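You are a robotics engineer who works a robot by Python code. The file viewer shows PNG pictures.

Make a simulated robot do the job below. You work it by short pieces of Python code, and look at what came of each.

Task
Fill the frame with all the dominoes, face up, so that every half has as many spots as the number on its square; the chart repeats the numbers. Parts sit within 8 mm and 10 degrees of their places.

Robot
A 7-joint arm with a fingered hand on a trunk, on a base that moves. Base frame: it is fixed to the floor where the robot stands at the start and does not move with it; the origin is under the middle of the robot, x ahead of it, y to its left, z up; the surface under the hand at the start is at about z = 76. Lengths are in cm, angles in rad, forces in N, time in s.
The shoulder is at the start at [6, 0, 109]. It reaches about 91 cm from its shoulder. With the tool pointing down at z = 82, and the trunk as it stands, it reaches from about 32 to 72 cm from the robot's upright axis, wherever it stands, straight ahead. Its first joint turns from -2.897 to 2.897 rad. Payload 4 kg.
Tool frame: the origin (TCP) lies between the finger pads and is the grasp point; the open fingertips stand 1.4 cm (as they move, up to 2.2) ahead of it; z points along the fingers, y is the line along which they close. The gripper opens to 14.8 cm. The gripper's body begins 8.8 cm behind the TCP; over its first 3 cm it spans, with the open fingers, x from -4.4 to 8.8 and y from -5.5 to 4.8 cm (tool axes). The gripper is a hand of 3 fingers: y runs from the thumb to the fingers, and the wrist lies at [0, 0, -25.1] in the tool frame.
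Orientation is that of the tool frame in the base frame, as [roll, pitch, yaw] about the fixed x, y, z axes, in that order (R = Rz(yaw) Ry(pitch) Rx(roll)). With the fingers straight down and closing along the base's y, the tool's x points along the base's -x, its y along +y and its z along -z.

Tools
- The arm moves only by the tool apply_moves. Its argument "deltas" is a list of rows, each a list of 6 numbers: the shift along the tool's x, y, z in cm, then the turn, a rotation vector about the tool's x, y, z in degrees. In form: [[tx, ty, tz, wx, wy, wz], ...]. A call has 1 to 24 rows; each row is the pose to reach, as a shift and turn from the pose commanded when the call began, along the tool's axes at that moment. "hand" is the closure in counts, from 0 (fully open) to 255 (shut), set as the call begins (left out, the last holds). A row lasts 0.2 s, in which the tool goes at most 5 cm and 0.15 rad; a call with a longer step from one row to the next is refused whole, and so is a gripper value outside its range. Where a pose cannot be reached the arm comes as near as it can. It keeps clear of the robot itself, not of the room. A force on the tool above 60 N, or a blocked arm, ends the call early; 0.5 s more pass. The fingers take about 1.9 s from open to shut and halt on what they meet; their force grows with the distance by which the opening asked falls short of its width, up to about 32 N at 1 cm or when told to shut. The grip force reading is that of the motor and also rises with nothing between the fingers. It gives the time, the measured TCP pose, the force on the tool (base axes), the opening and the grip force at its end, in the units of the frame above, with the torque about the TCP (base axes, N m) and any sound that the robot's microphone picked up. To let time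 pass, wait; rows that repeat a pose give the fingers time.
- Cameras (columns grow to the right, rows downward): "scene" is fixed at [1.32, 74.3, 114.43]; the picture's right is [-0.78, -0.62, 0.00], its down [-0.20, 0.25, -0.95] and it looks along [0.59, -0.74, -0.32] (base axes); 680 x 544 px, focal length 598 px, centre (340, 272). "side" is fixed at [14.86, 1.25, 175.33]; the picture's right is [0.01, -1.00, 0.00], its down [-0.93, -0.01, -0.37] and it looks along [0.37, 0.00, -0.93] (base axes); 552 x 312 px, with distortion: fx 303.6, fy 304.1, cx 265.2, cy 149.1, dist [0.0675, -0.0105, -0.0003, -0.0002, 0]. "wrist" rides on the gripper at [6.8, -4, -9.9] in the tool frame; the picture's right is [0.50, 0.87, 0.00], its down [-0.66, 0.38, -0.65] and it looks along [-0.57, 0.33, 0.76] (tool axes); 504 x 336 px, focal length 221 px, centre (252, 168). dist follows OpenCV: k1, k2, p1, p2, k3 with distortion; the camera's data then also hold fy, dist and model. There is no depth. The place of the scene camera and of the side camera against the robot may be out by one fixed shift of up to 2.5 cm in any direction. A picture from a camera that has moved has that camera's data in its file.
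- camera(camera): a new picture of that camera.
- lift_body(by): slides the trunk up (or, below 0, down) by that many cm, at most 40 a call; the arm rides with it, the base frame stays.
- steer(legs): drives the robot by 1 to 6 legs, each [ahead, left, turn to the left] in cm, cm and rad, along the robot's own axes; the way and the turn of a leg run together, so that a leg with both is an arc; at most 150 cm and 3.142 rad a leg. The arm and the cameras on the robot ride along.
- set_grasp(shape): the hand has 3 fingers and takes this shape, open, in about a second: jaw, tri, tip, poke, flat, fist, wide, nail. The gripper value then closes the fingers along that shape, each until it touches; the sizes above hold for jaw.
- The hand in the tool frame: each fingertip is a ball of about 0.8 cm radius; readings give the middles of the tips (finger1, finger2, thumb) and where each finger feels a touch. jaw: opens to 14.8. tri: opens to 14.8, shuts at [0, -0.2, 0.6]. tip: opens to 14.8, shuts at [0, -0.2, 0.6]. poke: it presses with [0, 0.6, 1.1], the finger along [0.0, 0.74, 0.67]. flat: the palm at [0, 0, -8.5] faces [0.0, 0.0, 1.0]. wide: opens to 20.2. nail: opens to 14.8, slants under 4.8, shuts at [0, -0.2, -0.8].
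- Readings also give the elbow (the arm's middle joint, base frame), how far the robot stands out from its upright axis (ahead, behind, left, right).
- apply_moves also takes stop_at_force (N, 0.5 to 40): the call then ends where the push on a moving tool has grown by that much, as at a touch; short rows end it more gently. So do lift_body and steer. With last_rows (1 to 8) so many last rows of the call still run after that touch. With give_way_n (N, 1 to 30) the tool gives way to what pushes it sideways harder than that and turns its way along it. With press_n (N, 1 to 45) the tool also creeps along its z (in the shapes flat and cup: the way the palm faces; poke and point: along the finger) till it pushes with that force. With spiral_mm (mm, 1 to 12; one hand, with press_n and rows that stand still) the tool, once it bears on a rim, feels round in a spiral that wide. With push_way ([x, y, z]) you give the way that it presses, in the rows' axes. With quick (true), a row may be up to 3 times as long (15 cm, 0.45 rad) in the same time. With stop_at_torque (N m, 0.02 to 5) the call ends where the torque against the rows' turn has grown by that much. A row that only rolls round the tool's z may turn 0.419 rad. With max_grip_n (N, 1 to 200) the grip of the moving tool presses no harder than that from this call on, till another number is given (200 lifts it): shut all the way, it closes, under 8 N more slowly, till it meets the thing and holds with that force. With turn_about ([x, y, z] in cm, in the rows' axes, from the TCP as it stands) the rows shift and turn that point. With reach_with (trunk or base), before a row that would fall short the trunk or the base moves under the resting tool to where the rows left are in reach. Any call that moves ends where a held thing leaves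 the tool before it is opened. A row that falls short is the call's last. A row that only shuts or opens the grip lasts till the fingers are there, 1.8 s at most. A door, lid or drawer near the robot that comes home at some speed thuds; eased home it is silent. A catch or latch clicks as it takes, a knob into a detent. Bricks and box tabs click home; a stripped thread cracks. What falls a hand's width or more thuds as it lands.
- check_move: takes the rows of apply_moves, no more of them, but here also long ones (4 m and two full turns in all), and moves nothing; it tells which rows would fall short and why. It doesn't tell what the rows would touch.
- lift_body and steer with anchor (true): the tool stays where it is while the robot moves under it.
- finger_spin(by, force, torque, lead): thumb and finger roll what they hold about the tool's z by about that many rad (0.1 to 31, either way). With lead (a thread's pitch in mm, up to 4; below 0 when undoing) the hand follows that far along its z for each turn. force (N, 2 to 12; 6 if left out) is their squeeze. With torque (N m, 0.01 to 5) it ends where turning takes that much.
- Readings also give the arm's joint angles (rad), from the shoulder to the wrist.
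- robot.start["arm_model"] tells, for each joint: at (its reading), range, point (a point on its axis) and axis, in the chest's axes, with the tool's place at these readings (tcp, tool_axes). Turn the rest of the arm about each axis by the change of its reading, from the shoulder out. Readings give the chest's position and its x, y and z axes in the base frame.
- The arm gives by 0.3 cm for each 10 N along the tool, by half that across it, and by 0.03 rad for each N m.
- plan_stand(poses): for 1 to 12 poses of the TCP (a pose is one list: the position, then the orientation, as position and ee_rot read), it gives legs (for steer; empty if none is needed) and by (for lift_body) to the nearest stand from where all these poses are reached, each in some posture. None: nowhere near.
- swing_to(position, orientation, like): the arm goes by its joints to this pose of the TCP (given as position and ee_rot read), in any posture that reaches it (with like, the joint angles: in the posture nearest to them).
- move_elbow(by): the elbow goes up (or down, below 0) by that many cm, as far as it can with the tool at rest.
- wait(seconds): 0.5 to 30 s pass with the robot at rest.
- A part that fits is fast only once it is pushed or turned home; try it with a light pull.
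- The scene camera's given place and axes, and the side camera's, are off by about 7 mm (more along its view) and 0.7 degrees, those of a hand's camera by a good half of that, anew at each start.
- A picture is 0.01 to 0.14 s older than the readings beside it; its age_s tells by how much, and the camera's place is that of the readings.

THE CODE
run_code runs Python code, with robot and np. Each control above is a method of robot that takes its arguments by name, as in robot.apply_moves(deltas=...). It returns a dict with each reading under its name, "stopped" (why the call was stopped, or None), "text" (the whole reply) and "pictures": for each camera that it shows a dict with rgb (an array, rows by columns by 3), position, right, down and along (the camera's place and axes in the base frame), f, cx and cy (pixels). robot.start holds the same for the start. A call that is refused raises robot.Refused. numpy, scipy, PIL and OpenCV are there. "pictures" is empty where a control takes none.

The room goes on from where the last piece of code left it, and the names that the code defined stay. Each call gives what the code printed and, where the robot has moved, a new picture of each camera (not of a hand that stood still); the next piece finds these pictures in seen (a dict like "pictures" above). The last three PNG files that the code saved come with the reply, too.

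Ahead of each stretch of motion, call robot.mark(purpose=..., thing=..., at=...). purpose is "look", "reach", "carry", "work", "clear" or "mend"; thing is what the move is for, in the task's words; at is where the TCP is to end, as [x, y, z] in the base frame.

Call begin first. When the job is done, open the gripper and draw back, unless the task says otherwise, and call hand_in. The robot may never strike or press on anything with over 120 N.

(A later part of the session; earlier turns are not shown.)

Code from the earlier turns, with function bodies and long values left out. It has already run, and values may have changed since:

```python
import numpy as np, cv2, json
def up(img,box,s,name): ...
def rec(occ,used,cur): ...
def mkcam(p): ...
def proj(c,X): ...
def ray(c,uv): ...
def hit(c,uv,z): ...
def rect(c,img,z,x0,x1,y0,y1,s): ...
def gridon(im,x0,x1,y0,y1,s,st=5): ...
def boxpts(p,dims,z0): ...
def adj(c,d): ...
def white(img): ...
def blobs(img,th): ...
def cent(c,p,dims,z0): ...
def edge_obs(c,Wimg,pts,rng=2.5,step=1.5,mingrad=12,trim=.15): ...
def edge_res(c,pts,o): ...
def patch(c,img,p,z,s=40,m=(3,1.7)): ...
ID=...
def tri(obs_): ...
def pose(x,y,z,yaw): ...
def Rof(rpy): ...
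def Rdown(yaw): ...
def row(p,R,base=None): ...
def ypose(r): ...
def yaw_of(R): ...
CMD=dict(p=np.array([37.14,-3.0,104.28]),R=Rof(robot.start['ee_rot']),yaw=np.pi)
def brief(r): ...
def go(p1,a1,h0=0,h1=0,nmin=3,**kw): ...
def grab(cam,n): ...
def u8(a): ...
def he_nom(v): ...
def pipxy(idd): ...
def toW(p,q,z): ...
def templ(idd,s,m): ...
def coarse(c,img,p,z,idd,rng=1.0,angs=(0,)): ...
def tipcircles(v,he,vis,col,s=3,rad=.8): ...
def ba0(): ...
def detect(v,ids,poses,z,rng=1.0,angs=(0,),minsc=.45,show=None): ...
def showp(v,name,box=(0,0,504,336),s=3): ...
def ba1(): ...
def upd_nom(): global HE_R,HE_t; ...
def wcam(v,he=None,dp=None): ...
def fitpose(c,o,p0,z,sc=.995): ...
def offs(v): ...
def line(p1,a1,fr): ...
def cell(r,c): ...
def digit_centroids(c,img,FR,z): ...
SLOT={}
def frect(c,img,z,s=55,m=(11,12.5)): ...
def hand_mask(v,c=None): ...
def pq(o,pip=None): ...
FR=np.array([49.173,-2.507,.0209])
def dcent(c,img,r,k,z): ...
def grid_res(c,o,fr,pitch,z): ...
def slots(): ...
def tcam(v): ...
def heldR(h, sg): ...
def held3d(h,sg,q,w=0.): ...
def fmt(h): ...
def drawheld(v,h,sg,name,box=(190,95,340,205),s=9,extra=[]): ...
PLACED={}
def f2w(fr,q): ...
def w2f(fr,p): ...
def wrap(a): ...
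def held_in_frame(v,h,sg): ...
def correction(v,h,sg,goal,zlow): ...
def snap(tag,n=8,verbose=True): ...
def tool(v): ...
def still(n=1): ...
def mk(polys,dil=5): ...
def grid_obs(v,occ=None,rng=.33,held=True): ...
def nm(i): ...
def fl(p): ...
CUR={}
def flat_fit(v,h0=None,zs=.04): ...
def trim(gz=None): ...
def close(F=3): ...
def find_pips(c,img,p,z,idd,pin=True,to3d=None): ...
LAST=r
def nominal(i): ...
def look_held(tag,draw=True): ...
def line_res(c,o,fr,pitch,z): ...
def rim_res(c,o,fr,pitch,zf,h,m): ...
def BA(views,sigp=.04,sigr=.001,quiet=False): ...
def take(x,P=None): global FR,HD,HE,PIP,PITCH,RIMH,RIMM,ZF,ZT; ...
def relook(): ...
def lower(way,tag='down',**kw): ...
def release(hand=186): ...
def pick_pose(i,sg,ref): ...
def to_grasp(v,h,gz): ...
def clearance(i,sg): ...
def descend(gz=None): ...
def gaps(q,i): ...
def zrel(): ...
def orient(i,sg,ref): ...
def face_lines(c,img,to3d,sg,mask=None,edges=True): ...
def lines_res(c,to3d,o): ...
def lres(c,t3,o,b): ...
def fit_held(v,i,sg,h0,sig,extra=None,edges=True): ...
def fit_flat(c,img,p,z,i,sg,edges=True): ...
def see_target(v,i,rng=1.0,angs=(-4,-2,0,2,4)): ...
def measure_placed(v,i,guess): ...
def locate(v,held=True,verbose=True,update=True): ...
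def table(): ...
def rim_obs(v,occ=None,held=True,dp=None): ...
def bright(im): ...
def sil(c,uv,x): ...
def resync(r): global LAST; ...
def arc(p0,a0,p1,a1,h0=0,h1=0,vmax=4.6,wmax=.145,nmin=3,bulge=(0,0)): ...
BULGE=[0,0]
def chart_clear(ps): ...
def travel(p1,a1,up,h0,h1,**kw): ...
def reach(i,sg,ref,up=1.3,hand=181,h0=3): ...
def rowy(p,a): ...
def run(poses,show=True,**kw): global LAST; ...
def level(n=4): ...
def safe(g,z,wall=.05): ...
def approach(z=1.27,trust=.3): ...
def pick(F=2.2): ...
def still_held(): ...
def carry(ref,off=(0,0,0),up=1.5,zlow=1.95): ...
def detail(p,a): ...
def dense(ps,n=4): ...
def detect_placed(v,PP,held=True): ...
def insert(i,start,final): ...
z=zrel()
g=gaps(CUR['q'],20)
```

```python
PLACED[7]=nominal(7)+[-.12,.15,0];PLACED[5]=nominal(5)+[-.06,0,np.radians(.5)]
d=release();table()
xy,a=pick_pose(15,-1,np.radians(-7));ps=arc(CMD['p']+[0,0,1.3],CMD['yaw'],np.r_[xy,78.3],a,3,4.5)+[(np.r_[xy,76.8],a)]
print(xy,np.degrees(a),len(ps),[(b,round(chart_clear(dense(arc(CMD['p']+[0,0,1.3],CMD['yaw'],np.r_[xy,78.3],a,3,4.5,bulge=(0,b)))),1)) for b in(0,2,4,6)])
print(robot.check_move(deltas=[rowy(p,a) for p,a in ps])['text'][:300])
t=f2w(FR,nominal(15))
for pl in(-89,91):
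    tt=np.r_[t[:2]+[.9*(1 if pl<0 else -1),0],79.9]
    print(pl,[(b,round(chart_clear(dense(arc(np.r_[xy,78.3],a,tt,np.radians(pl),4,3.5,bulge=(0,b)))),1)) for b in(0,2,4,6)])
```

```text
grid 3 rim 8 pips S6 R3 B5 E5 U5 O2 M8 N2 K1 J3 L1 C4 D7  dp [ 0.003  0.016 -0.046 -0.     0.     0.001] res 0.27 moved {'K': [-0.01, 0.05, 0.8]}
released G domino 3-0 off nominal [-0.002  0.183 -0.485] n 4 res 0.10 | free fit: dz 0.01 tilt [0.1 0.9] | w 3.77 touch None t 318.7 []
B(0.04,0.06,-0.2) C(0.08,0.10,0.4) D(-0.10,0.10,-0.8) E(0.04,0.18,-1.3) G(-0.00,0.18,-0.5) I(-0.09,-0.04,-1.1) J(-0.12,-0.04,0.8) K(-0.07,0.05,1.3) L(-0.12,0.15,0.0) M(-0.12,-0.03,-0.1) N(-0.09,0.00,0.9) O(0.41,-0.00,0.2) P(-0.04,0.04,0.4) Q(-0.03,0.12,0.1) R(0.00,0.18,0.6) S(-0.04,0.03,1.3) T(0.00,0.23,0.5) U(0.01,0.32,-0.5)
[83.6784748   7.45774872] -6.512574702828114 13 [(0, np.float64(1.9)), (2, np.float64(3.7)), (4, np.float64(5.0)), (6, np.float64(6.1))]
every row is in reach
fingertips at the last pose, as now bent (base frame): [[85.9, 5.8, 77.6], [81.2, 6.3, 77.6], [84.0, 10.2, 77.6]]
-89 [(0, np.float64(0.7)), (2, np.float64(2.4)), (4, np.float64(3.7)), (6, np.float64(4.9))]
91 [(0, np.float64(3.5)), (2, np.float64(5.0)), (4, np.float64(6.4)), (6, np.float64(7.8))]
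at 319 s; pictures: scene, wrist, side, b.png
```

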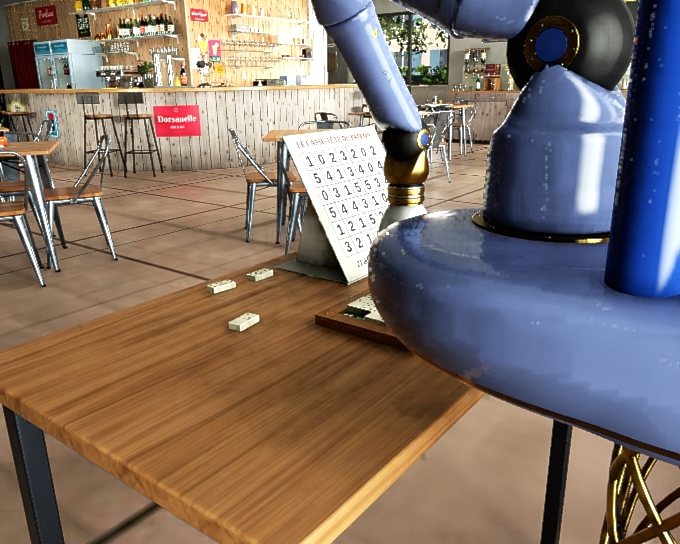

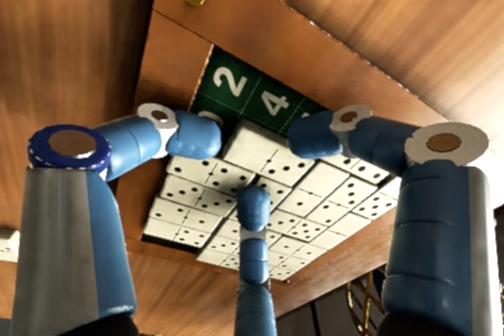

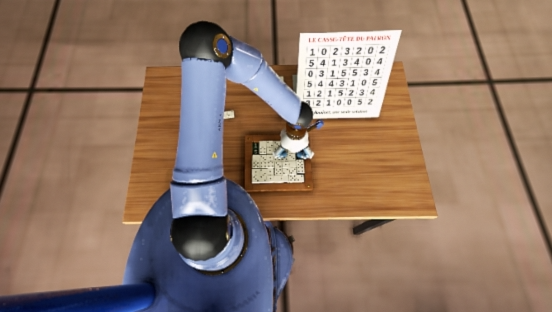

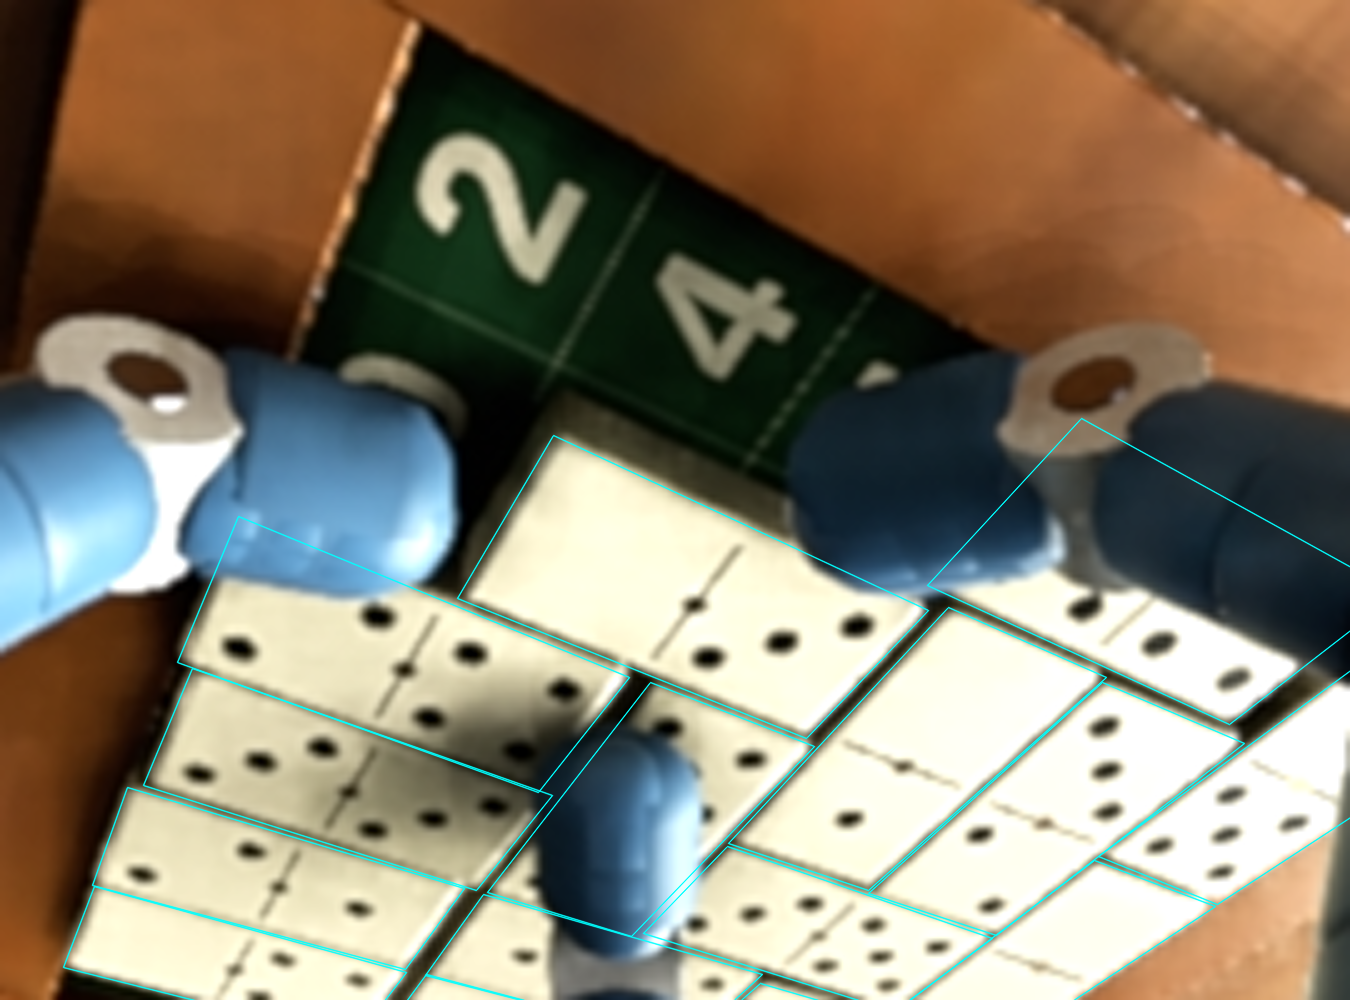

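```python
BULGE[:]=[0,3]
if reach(15,-1,-7) and pick():
    BULGE[:]=[0,4]
    if carry(-89,(.52,.04,0)):
        approach();print(gaps(CUR['q'],15));table()
```

```text
hover domino 4-4 score 0.87 pips 8 of 9 err 0.14 shift [0.159 0.115 0.018] track [ 0.12 -0.1  -0.2 ] q [-0.148, 1.431, -0.667, 0.836, 0.775, 1.066, 1.281] [-58.4, 0.6]
low [-0.219  1.007 -0.262  0.031  0.054 -0.202] n 9 res 0.16 z by reading -0.29 track [ 0.14 -0.07 -0.07] F [0.7, 0.1, 0.1] None
trimmed [ 0.027  0.902 -0.289 -0.084  0.038  0.228]
trimmed [ 0.057  1.074 -0.451  0.002  0.061 -0.252]
grip [-0.089  0.971 -0.436  0.246  0.015 -0.846] res 0.24 w 2.37 f 2.3 tips [[1.72, 0.87, -0.8], [-1.86, 0.99, -0.66], [0.03, -1.98, -0.84]] touch [[1.13, 1.1, 0.0], [-1.36, 1.17, -0.02], None] mean F [-0.15, -0.04, 0.57] t 325.4
  grid 0 rim 2 pips S6 E6 U8 O7 M7 N2 K1 L1 C4 D7  dp [ 0.052  0.09   0.036 -0.001  0.    -0.001] res 0.23 moved {}
over held [-0.094  0.906 -0.413 -0.463  0.029 -2.199] n 7 res 0.10 | err [0.465 0.095 1.427] bottom 1.91..1.94 | track [ 0.44  0.1  -0.1 ] touch [[1.14, 0.96, -0.07], [-1.3, 1.17, 0.0], None] f 1.9
  grid 0 rim 1 pips S6 B5 E6 U8 O7 M7 N2 K1 L1 C4 D7  dp [ 0.084  0.011 -0.074 -0.     0.    -0.001] res 0.25 moved {}
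near held [-0.097  0.91  -0.406 -0.549  0.089 -2.233] n 7 res 0.09 | err [-0.035 -0.036  0.219] bottom 1.16..1.19 | track [ 0.13 -0.   -0.2 ] touch [[1.1, 1.0, 0.02], [-1.27, 1.22, -0.04], None] f 1.7
{'-x': (0.235, 'O'), '+y': (0.235, 'G'), '-y': (0.036, 'wall')}
B(0.04,0.06,-0.2) C(0.08,0.11,0.5) D(-0.11,0.11,-0.9) E(0.04,0.18,-1.1) G(-0.00,0.18,-0.5) I(-0.09,-0.04,-1.1) J(-0.12,-0.04,0.8) K(-0.07,0.05,1.3) L(-0.12,0.15,0.0) M(-0.12,-0.03,-0.1) N(-0.10,0.00,0.9) O(0.41,-0.00,0.1) P(-0.04,0.04,0.4) Q(-0.03,0.12,0.1) R(0.00,0.18,0.6) S(-0.04,0.03,1.3) T(0.00,0.23,0.5) U(0.01,0.32,-0.4)
at 330 s; pictures: scene, wrist, side, b.png, a.png
```

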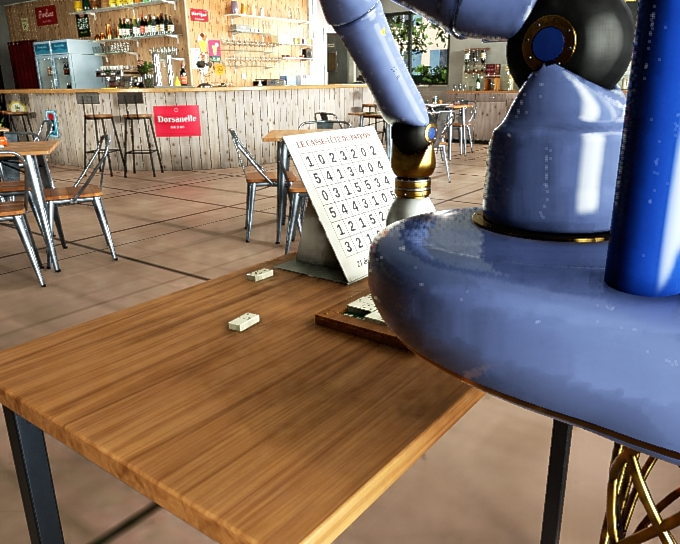

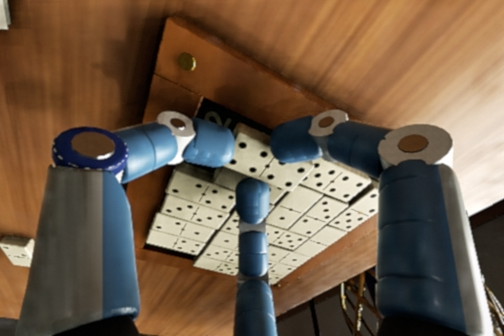

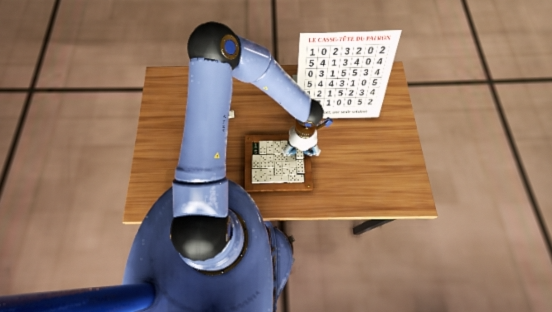

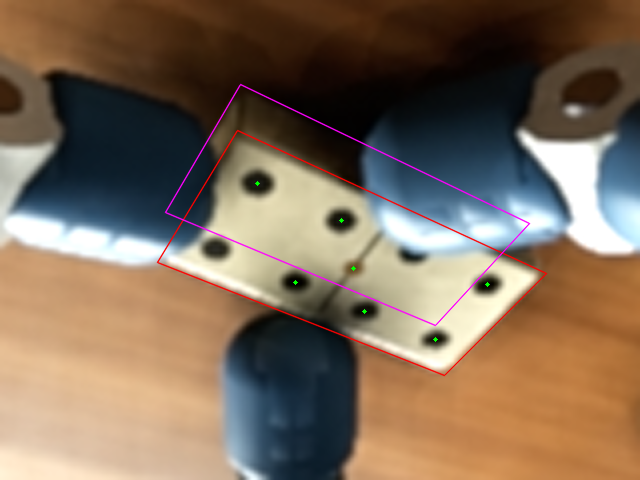

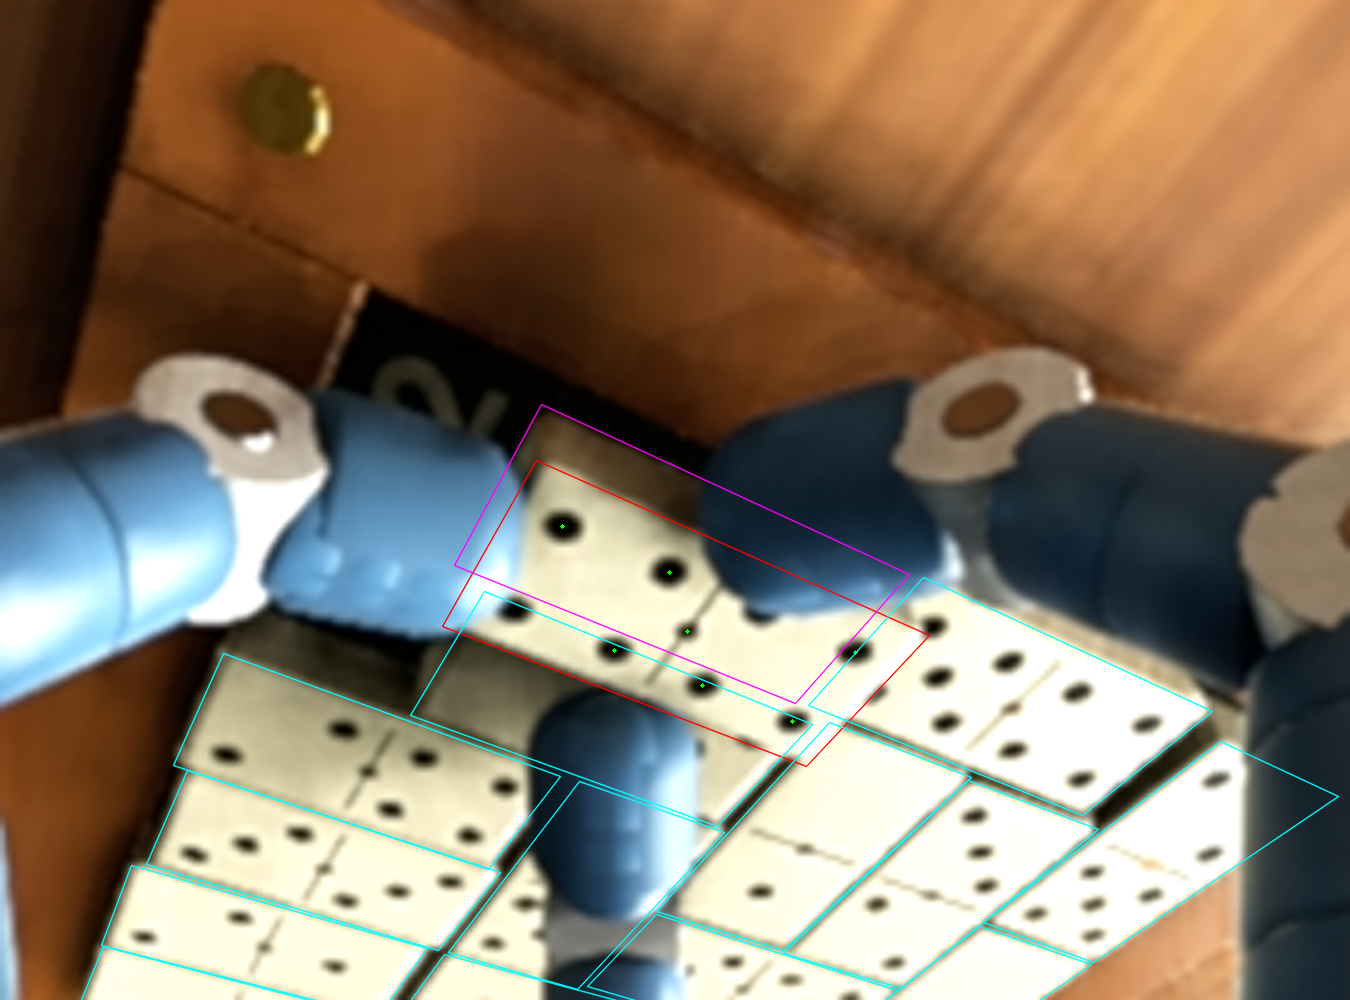

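```python
g,z=insert(15,(.47,.03),(-.15,.12));table()
```

```text
grid 0 rim 2 pips S6 B5 E7 U8 M7 N2 K1 L3 C4 D7  dp [ 0.062  0.063 -0.081 -0.     0.    -0.001] res 0.24 moved {}
down held [-0.097  0.91  -0.406 -0.566  0.095 -2.235] n 7 res 0.09 | err [ 0.048 -0.025 -0.282] bottom 0.62..0.65 | track [ 0.18 -0.03 -0.11] touch [[1.14, 1.05, -0.05], [-1.26, 1.2, -0.05], None] f 2.3
zrel 0.53 {'-x': (-0.358, 'O'), '+y': (0.164, 'G'), '-y': (0.125, 'wall')} F [-0.1, -0.3, -0.3]
B(0.04,0.06,-0.2) C(0.08,0.11,0.5) D(-0.11,0.11,-0.9) E(0.04,0.18,-1.0) G(-0.00,0.18,-0.5) I(-0.09,-0.04,-1.1) J(-0.12,-0.04,0.8) K(-0.07,0.05,1.3) L(-0.12,0.16,0.0) M(-0.12,-0.04,-0.1) N(-0.09,0.00,0.9) O(0.41,-0.00,0.1) P(-0.04,0.04,0.4) Q(-0.03,0.12,0.1) R(0.00,0.18,0.6) S(-0.04,0.03,1.2) T(0.00,0.23,0.5) U(0.01,0.32,-0.4)
at 331 s; pictures: scene, wrist, side, a.png
```

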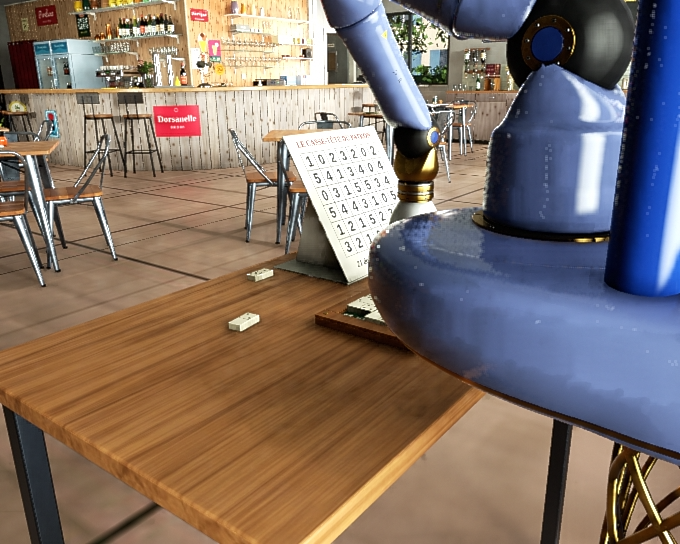

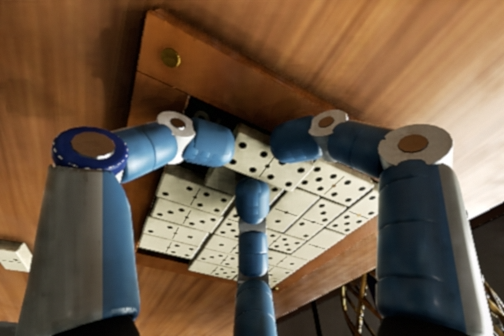

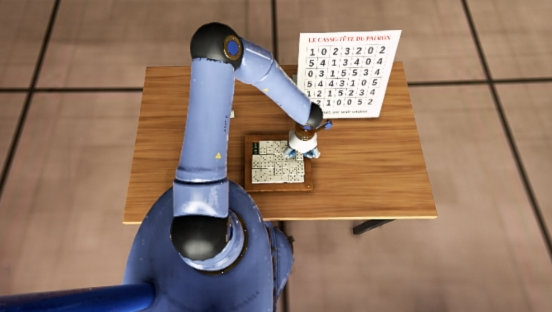

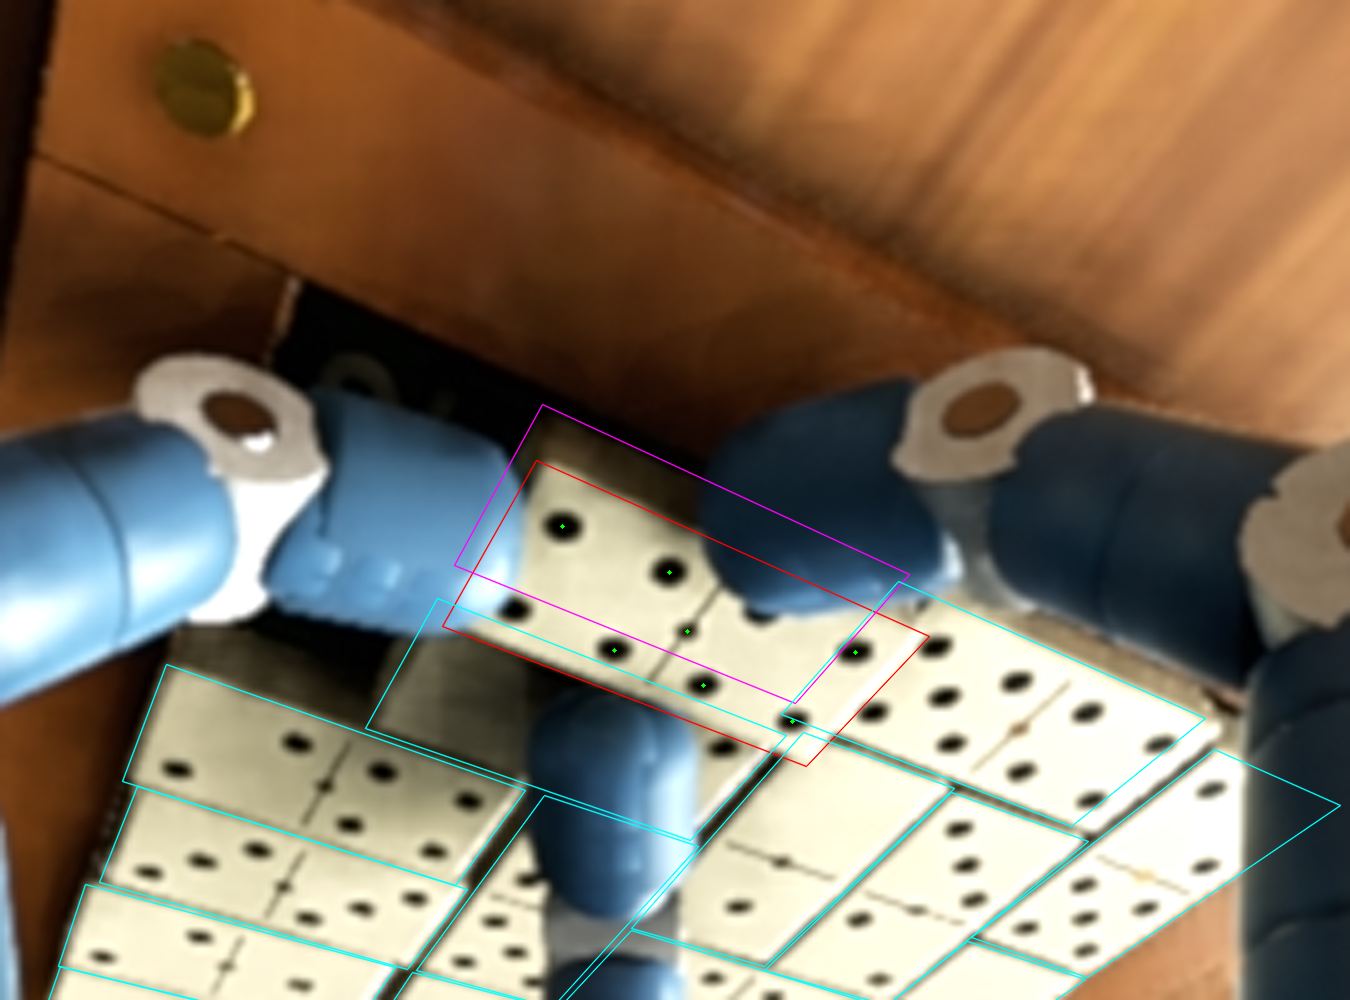

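```python
iO=[i for i in PLACED if SLOT[i]['name']=='O'][0];PLACED[iO]=nominal(iO)+[.05,0,0]
lower([(.03,0,.5),(.03,0,.48)]);g=gaps(CUR['q'],15);print(g,LAST['contact_force'])
if safe(g,.45) and g['+y'][0]>0.02: release();table()
```

```text
grid 0 rim 2 pips S6 B5 E7 U8 O8 M6 N2 K2 L3 C4 D7  dp [ 0.002 -0.019 -0.088 -0.     0.     0.   ] res 0.22 moved {'O': [-0.09, 0.01, -0.2]}
down held [-0.099  0.91  -0.403 -0.549 -0.043 -2.216] n 7 res 0.08 | err [-0.036 -0.011 -0.284] bottom 0.45..0.49 | track [ 0.11 -0.05 -0.13] touch [[1.1, 0.99, 0.06], [-1.33, 1.21, 0.05], None] f 1.8
{'-x': (0.02, 'O'), '+y': (0.15, 'G'), '-y': (0.139, 'wall')} [-0.3, -0.7, 0.4]
  grid 0 rim 1 pips S6 B5 E7 U8 O10 M5 N2 K2 L3 C4 D7 G1  dp [ 0.006 -0.019 -0.096  0.     0.     0.001] res 0.22 moved {}
released H domino 4-4 off nominal [-0.211  0.093 -1.011] n 9 res 0.16 | free fit: dz -0.01 tilt [-0.3  0.2] | w 3.83 touch None t 333.2 []
B(0.04,0.06,-0.2) C(0.08,0.11,0.4) D(-0.11,0.11,-0.9) E(0.05,0.18,-0.9) G(-0.00,0.18,-0.5) H(-0.21,0.09,-1.0) I(-0.09,-0.04,-1.1) J(-0.12,-0.04,0.8) K(-0.08,0.05,1.3) L(-0.11,0.16,-0.2) M(-0.11,-0.04,0.0) N(-0.10,-0.00,0.8) O(-0.06,0.02,-0.3) P(-0.04,0.04,0.4) Q(-0.03,0.12,0.1) R(0.00,0.18,0.6) S(-0.04,0.03,1.0) T(0.00,0.23,0.5) U(0.02,0.32,-0.4)
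at 333 s; pictures: scene, wrist, side, a.png, b.png
```

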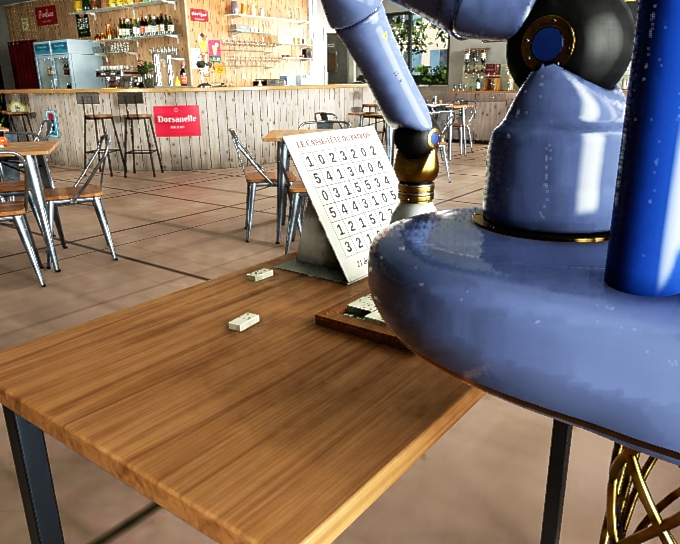

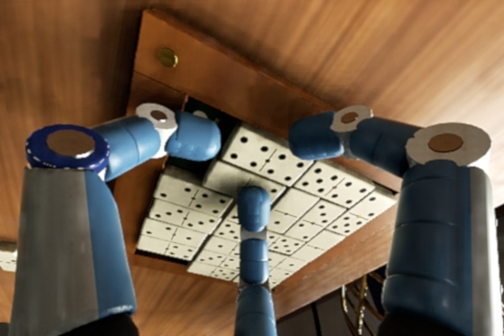

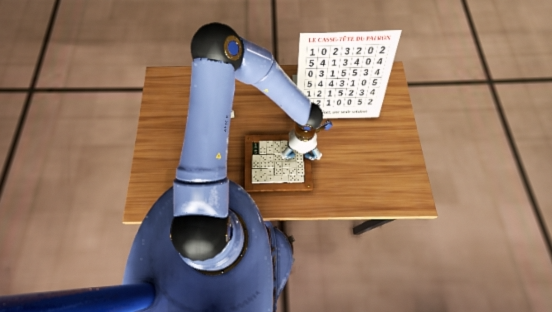

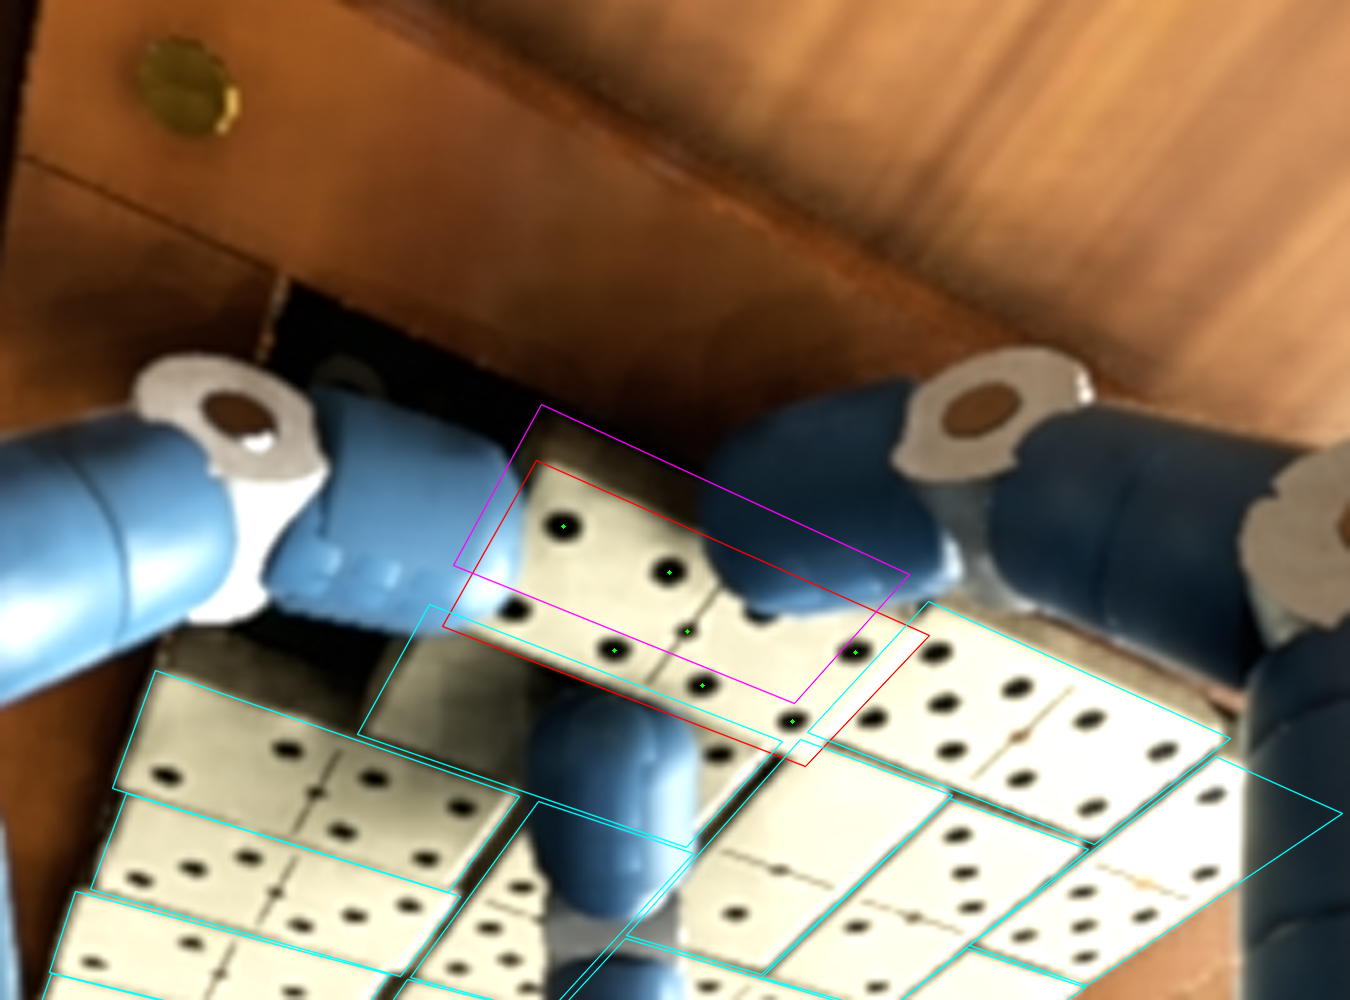

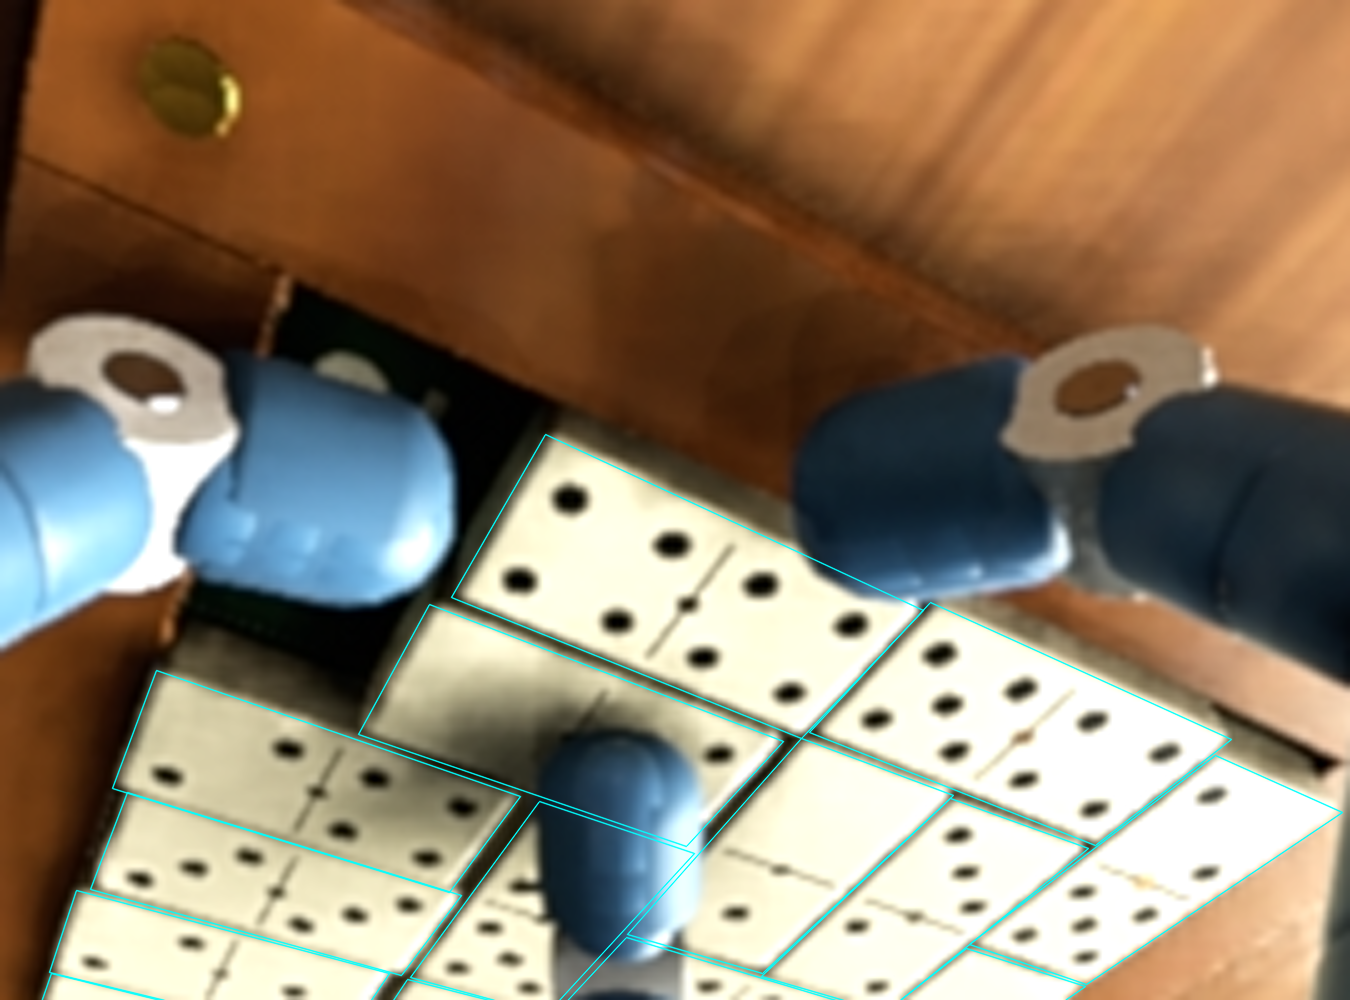

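```python
xy,a=pick_pose(16,-1,0.);print(xy,np.degrees(a),clearance(16,-1))
print([(b,round(chart_clear(dense(arc(CMD['p']+[0,0,1.3],CMD['yaw'],np.r_[xy,78.3],a,3,4.5,bulge=(0,b)))),1)) for b in(0,4,6,8,10,12)])
ps=arc(CMD['p']+[0,0,1.3],CMD['yaw'],np.r_[xy,78.3],a,3,4.5,bulge=(0,9))+[(np.r_[xy,76.7],a)]
print(len(ps),robot.check_move(deltas=[rowy(p,a) for p,a in ps])['text'][:300])
t=f2w(FR,nominal(16));tt=np.r_[t[:2]+[-.9,0],79.9]
print([(b,round(chart_clear(dense(arc(np.r_[xy,78.3],a,tt,np.radians(91),4,3.5,bulge=(0,b)))),1)) for b in(0,2,4,6)])
print(LAST['elbow'] if 'elbow' in LAST else [k for k in LAST])
```

```text
[82.71721898 -1.66550324] 0.3144893415017494 (9, None)
[(0, np.float64(-1.6)), (4, np.float64(0.1)), (6, np.float64(1.9)), (8, np.float64(2.7)), (10, np.float64(2.7)), (12, np.float64(2.7))]
14 every row is in reach
fingertips at the last pose, as now bent (base frame): [[85.2, -3.1, 77.4], [80.4, -3.1, 77.5], [82.7, 1.1, 77.4]]
[(0, np.float64(2.4)), (2, np.float64(3.2)), (4, np.float64(3.5)), (6, np.float64(3.7))]
[52.48, 10.34, 129.03]
at 333 s; pictures: scene, wrist, side
```

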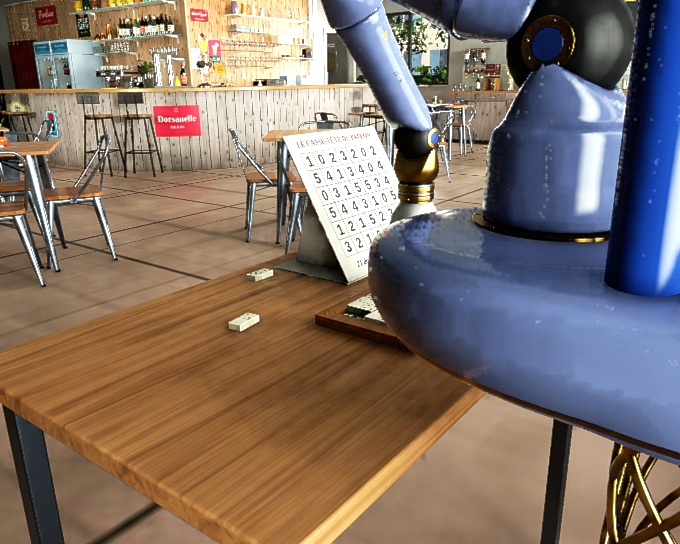

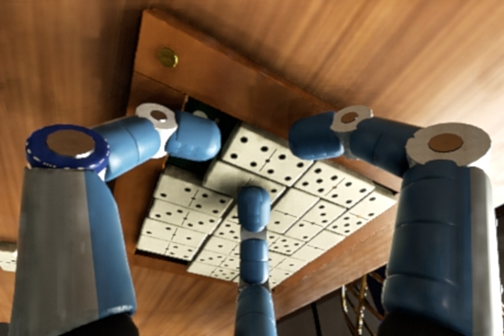

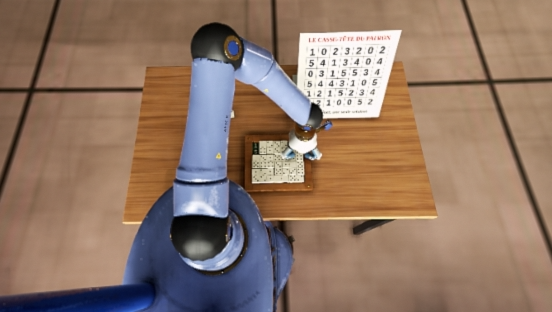

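```python
BULGE[:]=[0,10]
if reach(16,-1,0) and abs(LAST['contact_force'][1])<2 and pick():
    BULGE[:]=[0,3]
    if carry(91,(.03,.25,0)):
        approach();print(gaps(CUR['q'],16));table()
```

```text
hover domino 1-5 score 0.77 pips 7 of 7 err 0.13 shift [0.005 0.105 0.004] track [ 0.05 -0.02 -0.03] q [0.024, 1.45, -0.635, 0.763, 0.724, 1.087, 1.063] [-58.4, 0.6]
low [-0.021  0.911 -0.408  0.178  0.011 -0.334] n 7 res 0.18 z by reading -0.36 track [ 0.13 -0.04 -0.01] F [-0.2, 0.7, -0.2] None
grip [-0.003  0.896 -0.43   0.082 -0.192 -0.07 ] res 0.19 w 2.61 f 2.5 tips [[1.85, 0.97, -0.84], [-1.86, 0.93, -0.83], [-0.01, -2.1, -0.92]] touch [[1.18, 1.14, -0.06], [-1.25, 1.03, -0.1], [-0.02, -1.47, -0.25]] mean F [0.15, 0.15, 0.13] t 339.4
  grid 0 rim 0 pips P5 Q5 R1 B1 E7 M2 K1 I4 L11 C2 D6 G4  dp [-0.044  0.049 -0.001 -0.    -0.     0.   ] res 0.19 moved {}
over held [ 0.009  0.92  -0.355 -0.949 -0.116 -0.057] n 6 res 0.18 | err [0.145 0.014 0.052] bottom 1.82..1.90 | track [ 0.15  0.   -0.11] touch [[1.19, 1.06, 0.07], [-1.25, 1.08, -0.08], [0.53, -1.48, -0.2]] f 2.3
  grid 0 rim 0 pips P5 Q4 B1 E7 M2 K1 I4 L11 C2 D6 G4  dp [-0.04  -0.015 -0.116 -0.    -0.     0.002] res 0.19 moved {}
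near held [ 0.004  0.925 -0.347 -1.021 -0.194 -0.084] n 6 res 0.16 | err [ 0.031  0.02  -0.074] bottom 1.28..1.36 | track [ 0.1   0.03 -0.09] touch [[1.24, 1.1, 0.04], [-1.2, 1.15, 0.0], [0.44, -1.52, -0.18]] f 2.5
{'+x': (0.02, 'wall'), '-x': (0.291, 'I'), '+y': (-0.232, 'wall'), '-y': (0.289, 'B')}
B(0.04,0.06,-0.2) C(0.08,0.10,0.4) D(-0.11,0.11,-0.8) E(0.05,0.19,-0.9) G(-0.00,0.18,-0.5) H(-0.21,0.09,-1.0) I(-0.08,-0.04,-1.0) J(-0.12,-0.04,0.8) K(-0.08,0.05,1.3) L(-0.12,0.16,-0.3) M(-0.11,-0.04,0.1) N(-0.10,-0.00,0.8) O(-0.06,0.02,-0.3) P(-0.04,0.04,0.2) Q(-0.03,0.12,0.1) R(0.00,0.18,0.6) S(-0.04,0.03,1.0) T(0.00,0.23,0.5) U(0.02,0.32,-0.4)
at 344 s; pictures: scene, wrist, side, b.png, a.png
```

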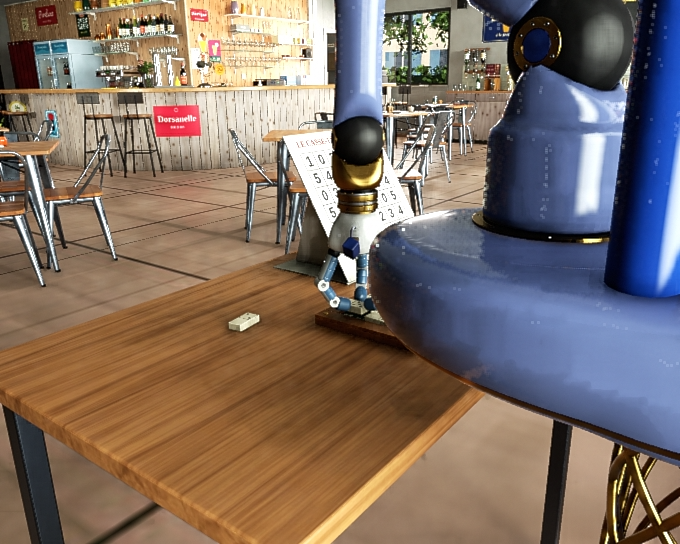

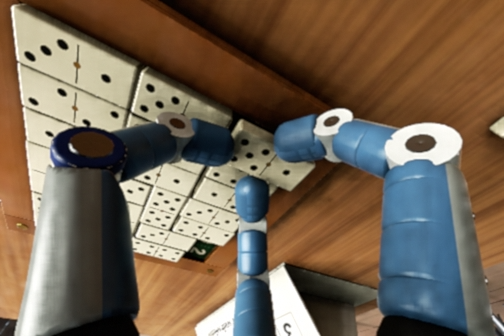

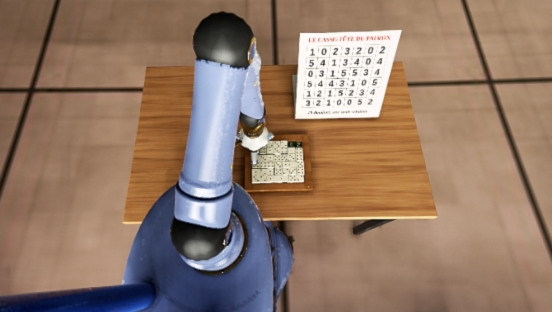

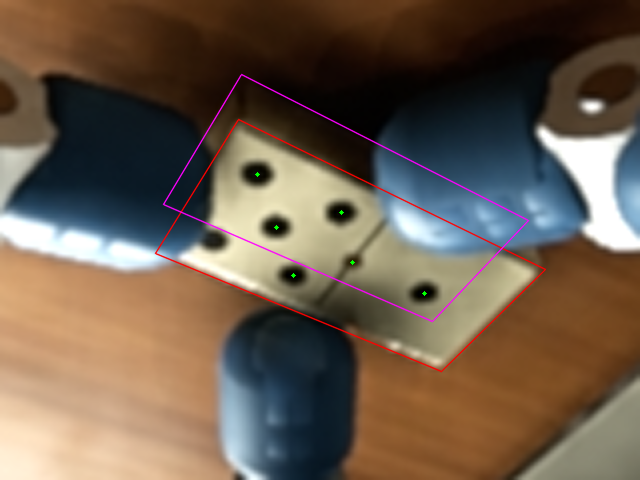

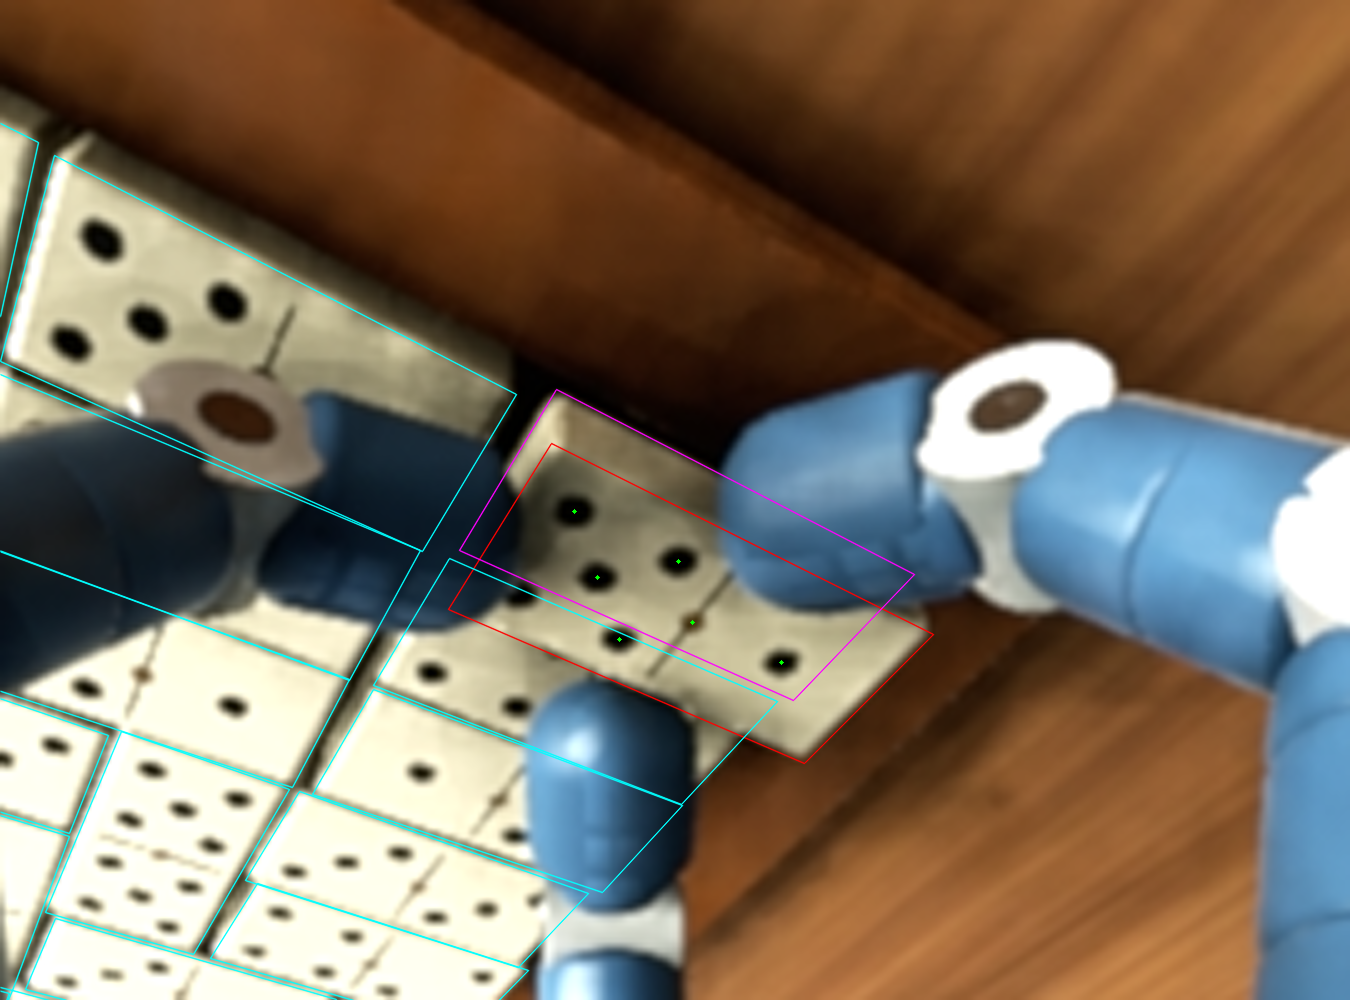

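```python
CUR['goal']=nominal(16)+[-.24,-.11,0];z=zrel();print(z)
lower([(.24,.35,1.02),(.2,.33,.76),(.12,.12,.72),(.03,-.08,.7),(0,-.09,.66),(0,0,max(.6,z+.1)),(0,0,z)])
g=gaps(CUR['q'],16);print(g,LAST['contact_force']);table()
```

```text
0.4463725578706656
  grid 0 rim 0 pips P5 Q4 B1 E7 M2 K3 I3 L11 C1 D6 G4  dp [ 0.017  0.05  -0.039 -0.     0.     0.   ] res 0.21 moved {'B': [-0.03, -0.12, 2.5], 'E': [0.01, -0.07, 0.5], 'I': [-0.09, -0.01, 0.7], 'C': [-0.0, -0.11, 1.6], 'D': [-0.0, -0.07, 0.6]}
down held [ 0.011  0.921 -0.355 -0.647 -0.255 -0.148] n 6 res 0.22 | err [-0.063 -0.065 -0.004] bottom 0.46..0.51 | track [ 0.04 -0.04 -0.1 ] touch [[1.14, 1.02, 0.03], [-1.29, 1.07, 0.01], [0.43, -1.54, -0.28]] f 2.4
{'+x': (0.386, 'wall'), '-x': (0.033, 'I'), '+y': (0.216, 'wall'), '-y': (-0.117, 'B')} [1.1, -0.1, -0.5]
B(0.01,-0.06,2.3) C(0.08,-0.00,2.0) D(-0.11,0.04,-0.2) E(0.06,0.12,-0.4) G(-0.00,0.18,-0.5) H(-0.21,0.09,-1.0) I(-0.18,-0.04,-0.4) J(-0.12,-0.04,0.8) K(-0.08,0.04,1.1) L(-0.12,0.17,-0.3) M(-0.11,-0.04,0.1) N(-0.10,-0.00,0.8) O(-0.06,0.02,-0.3) P(-0.04,0.04,0.1) Q(-0.03,0.12,0.1) R(0.00,0.18,0.6) S(-0.04,0.03,1.0) T(0.00,0.23,0.5) U(0.02,0.32,-0.4)
at 346 s; pictures: scene, wrist, side, a.png
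```

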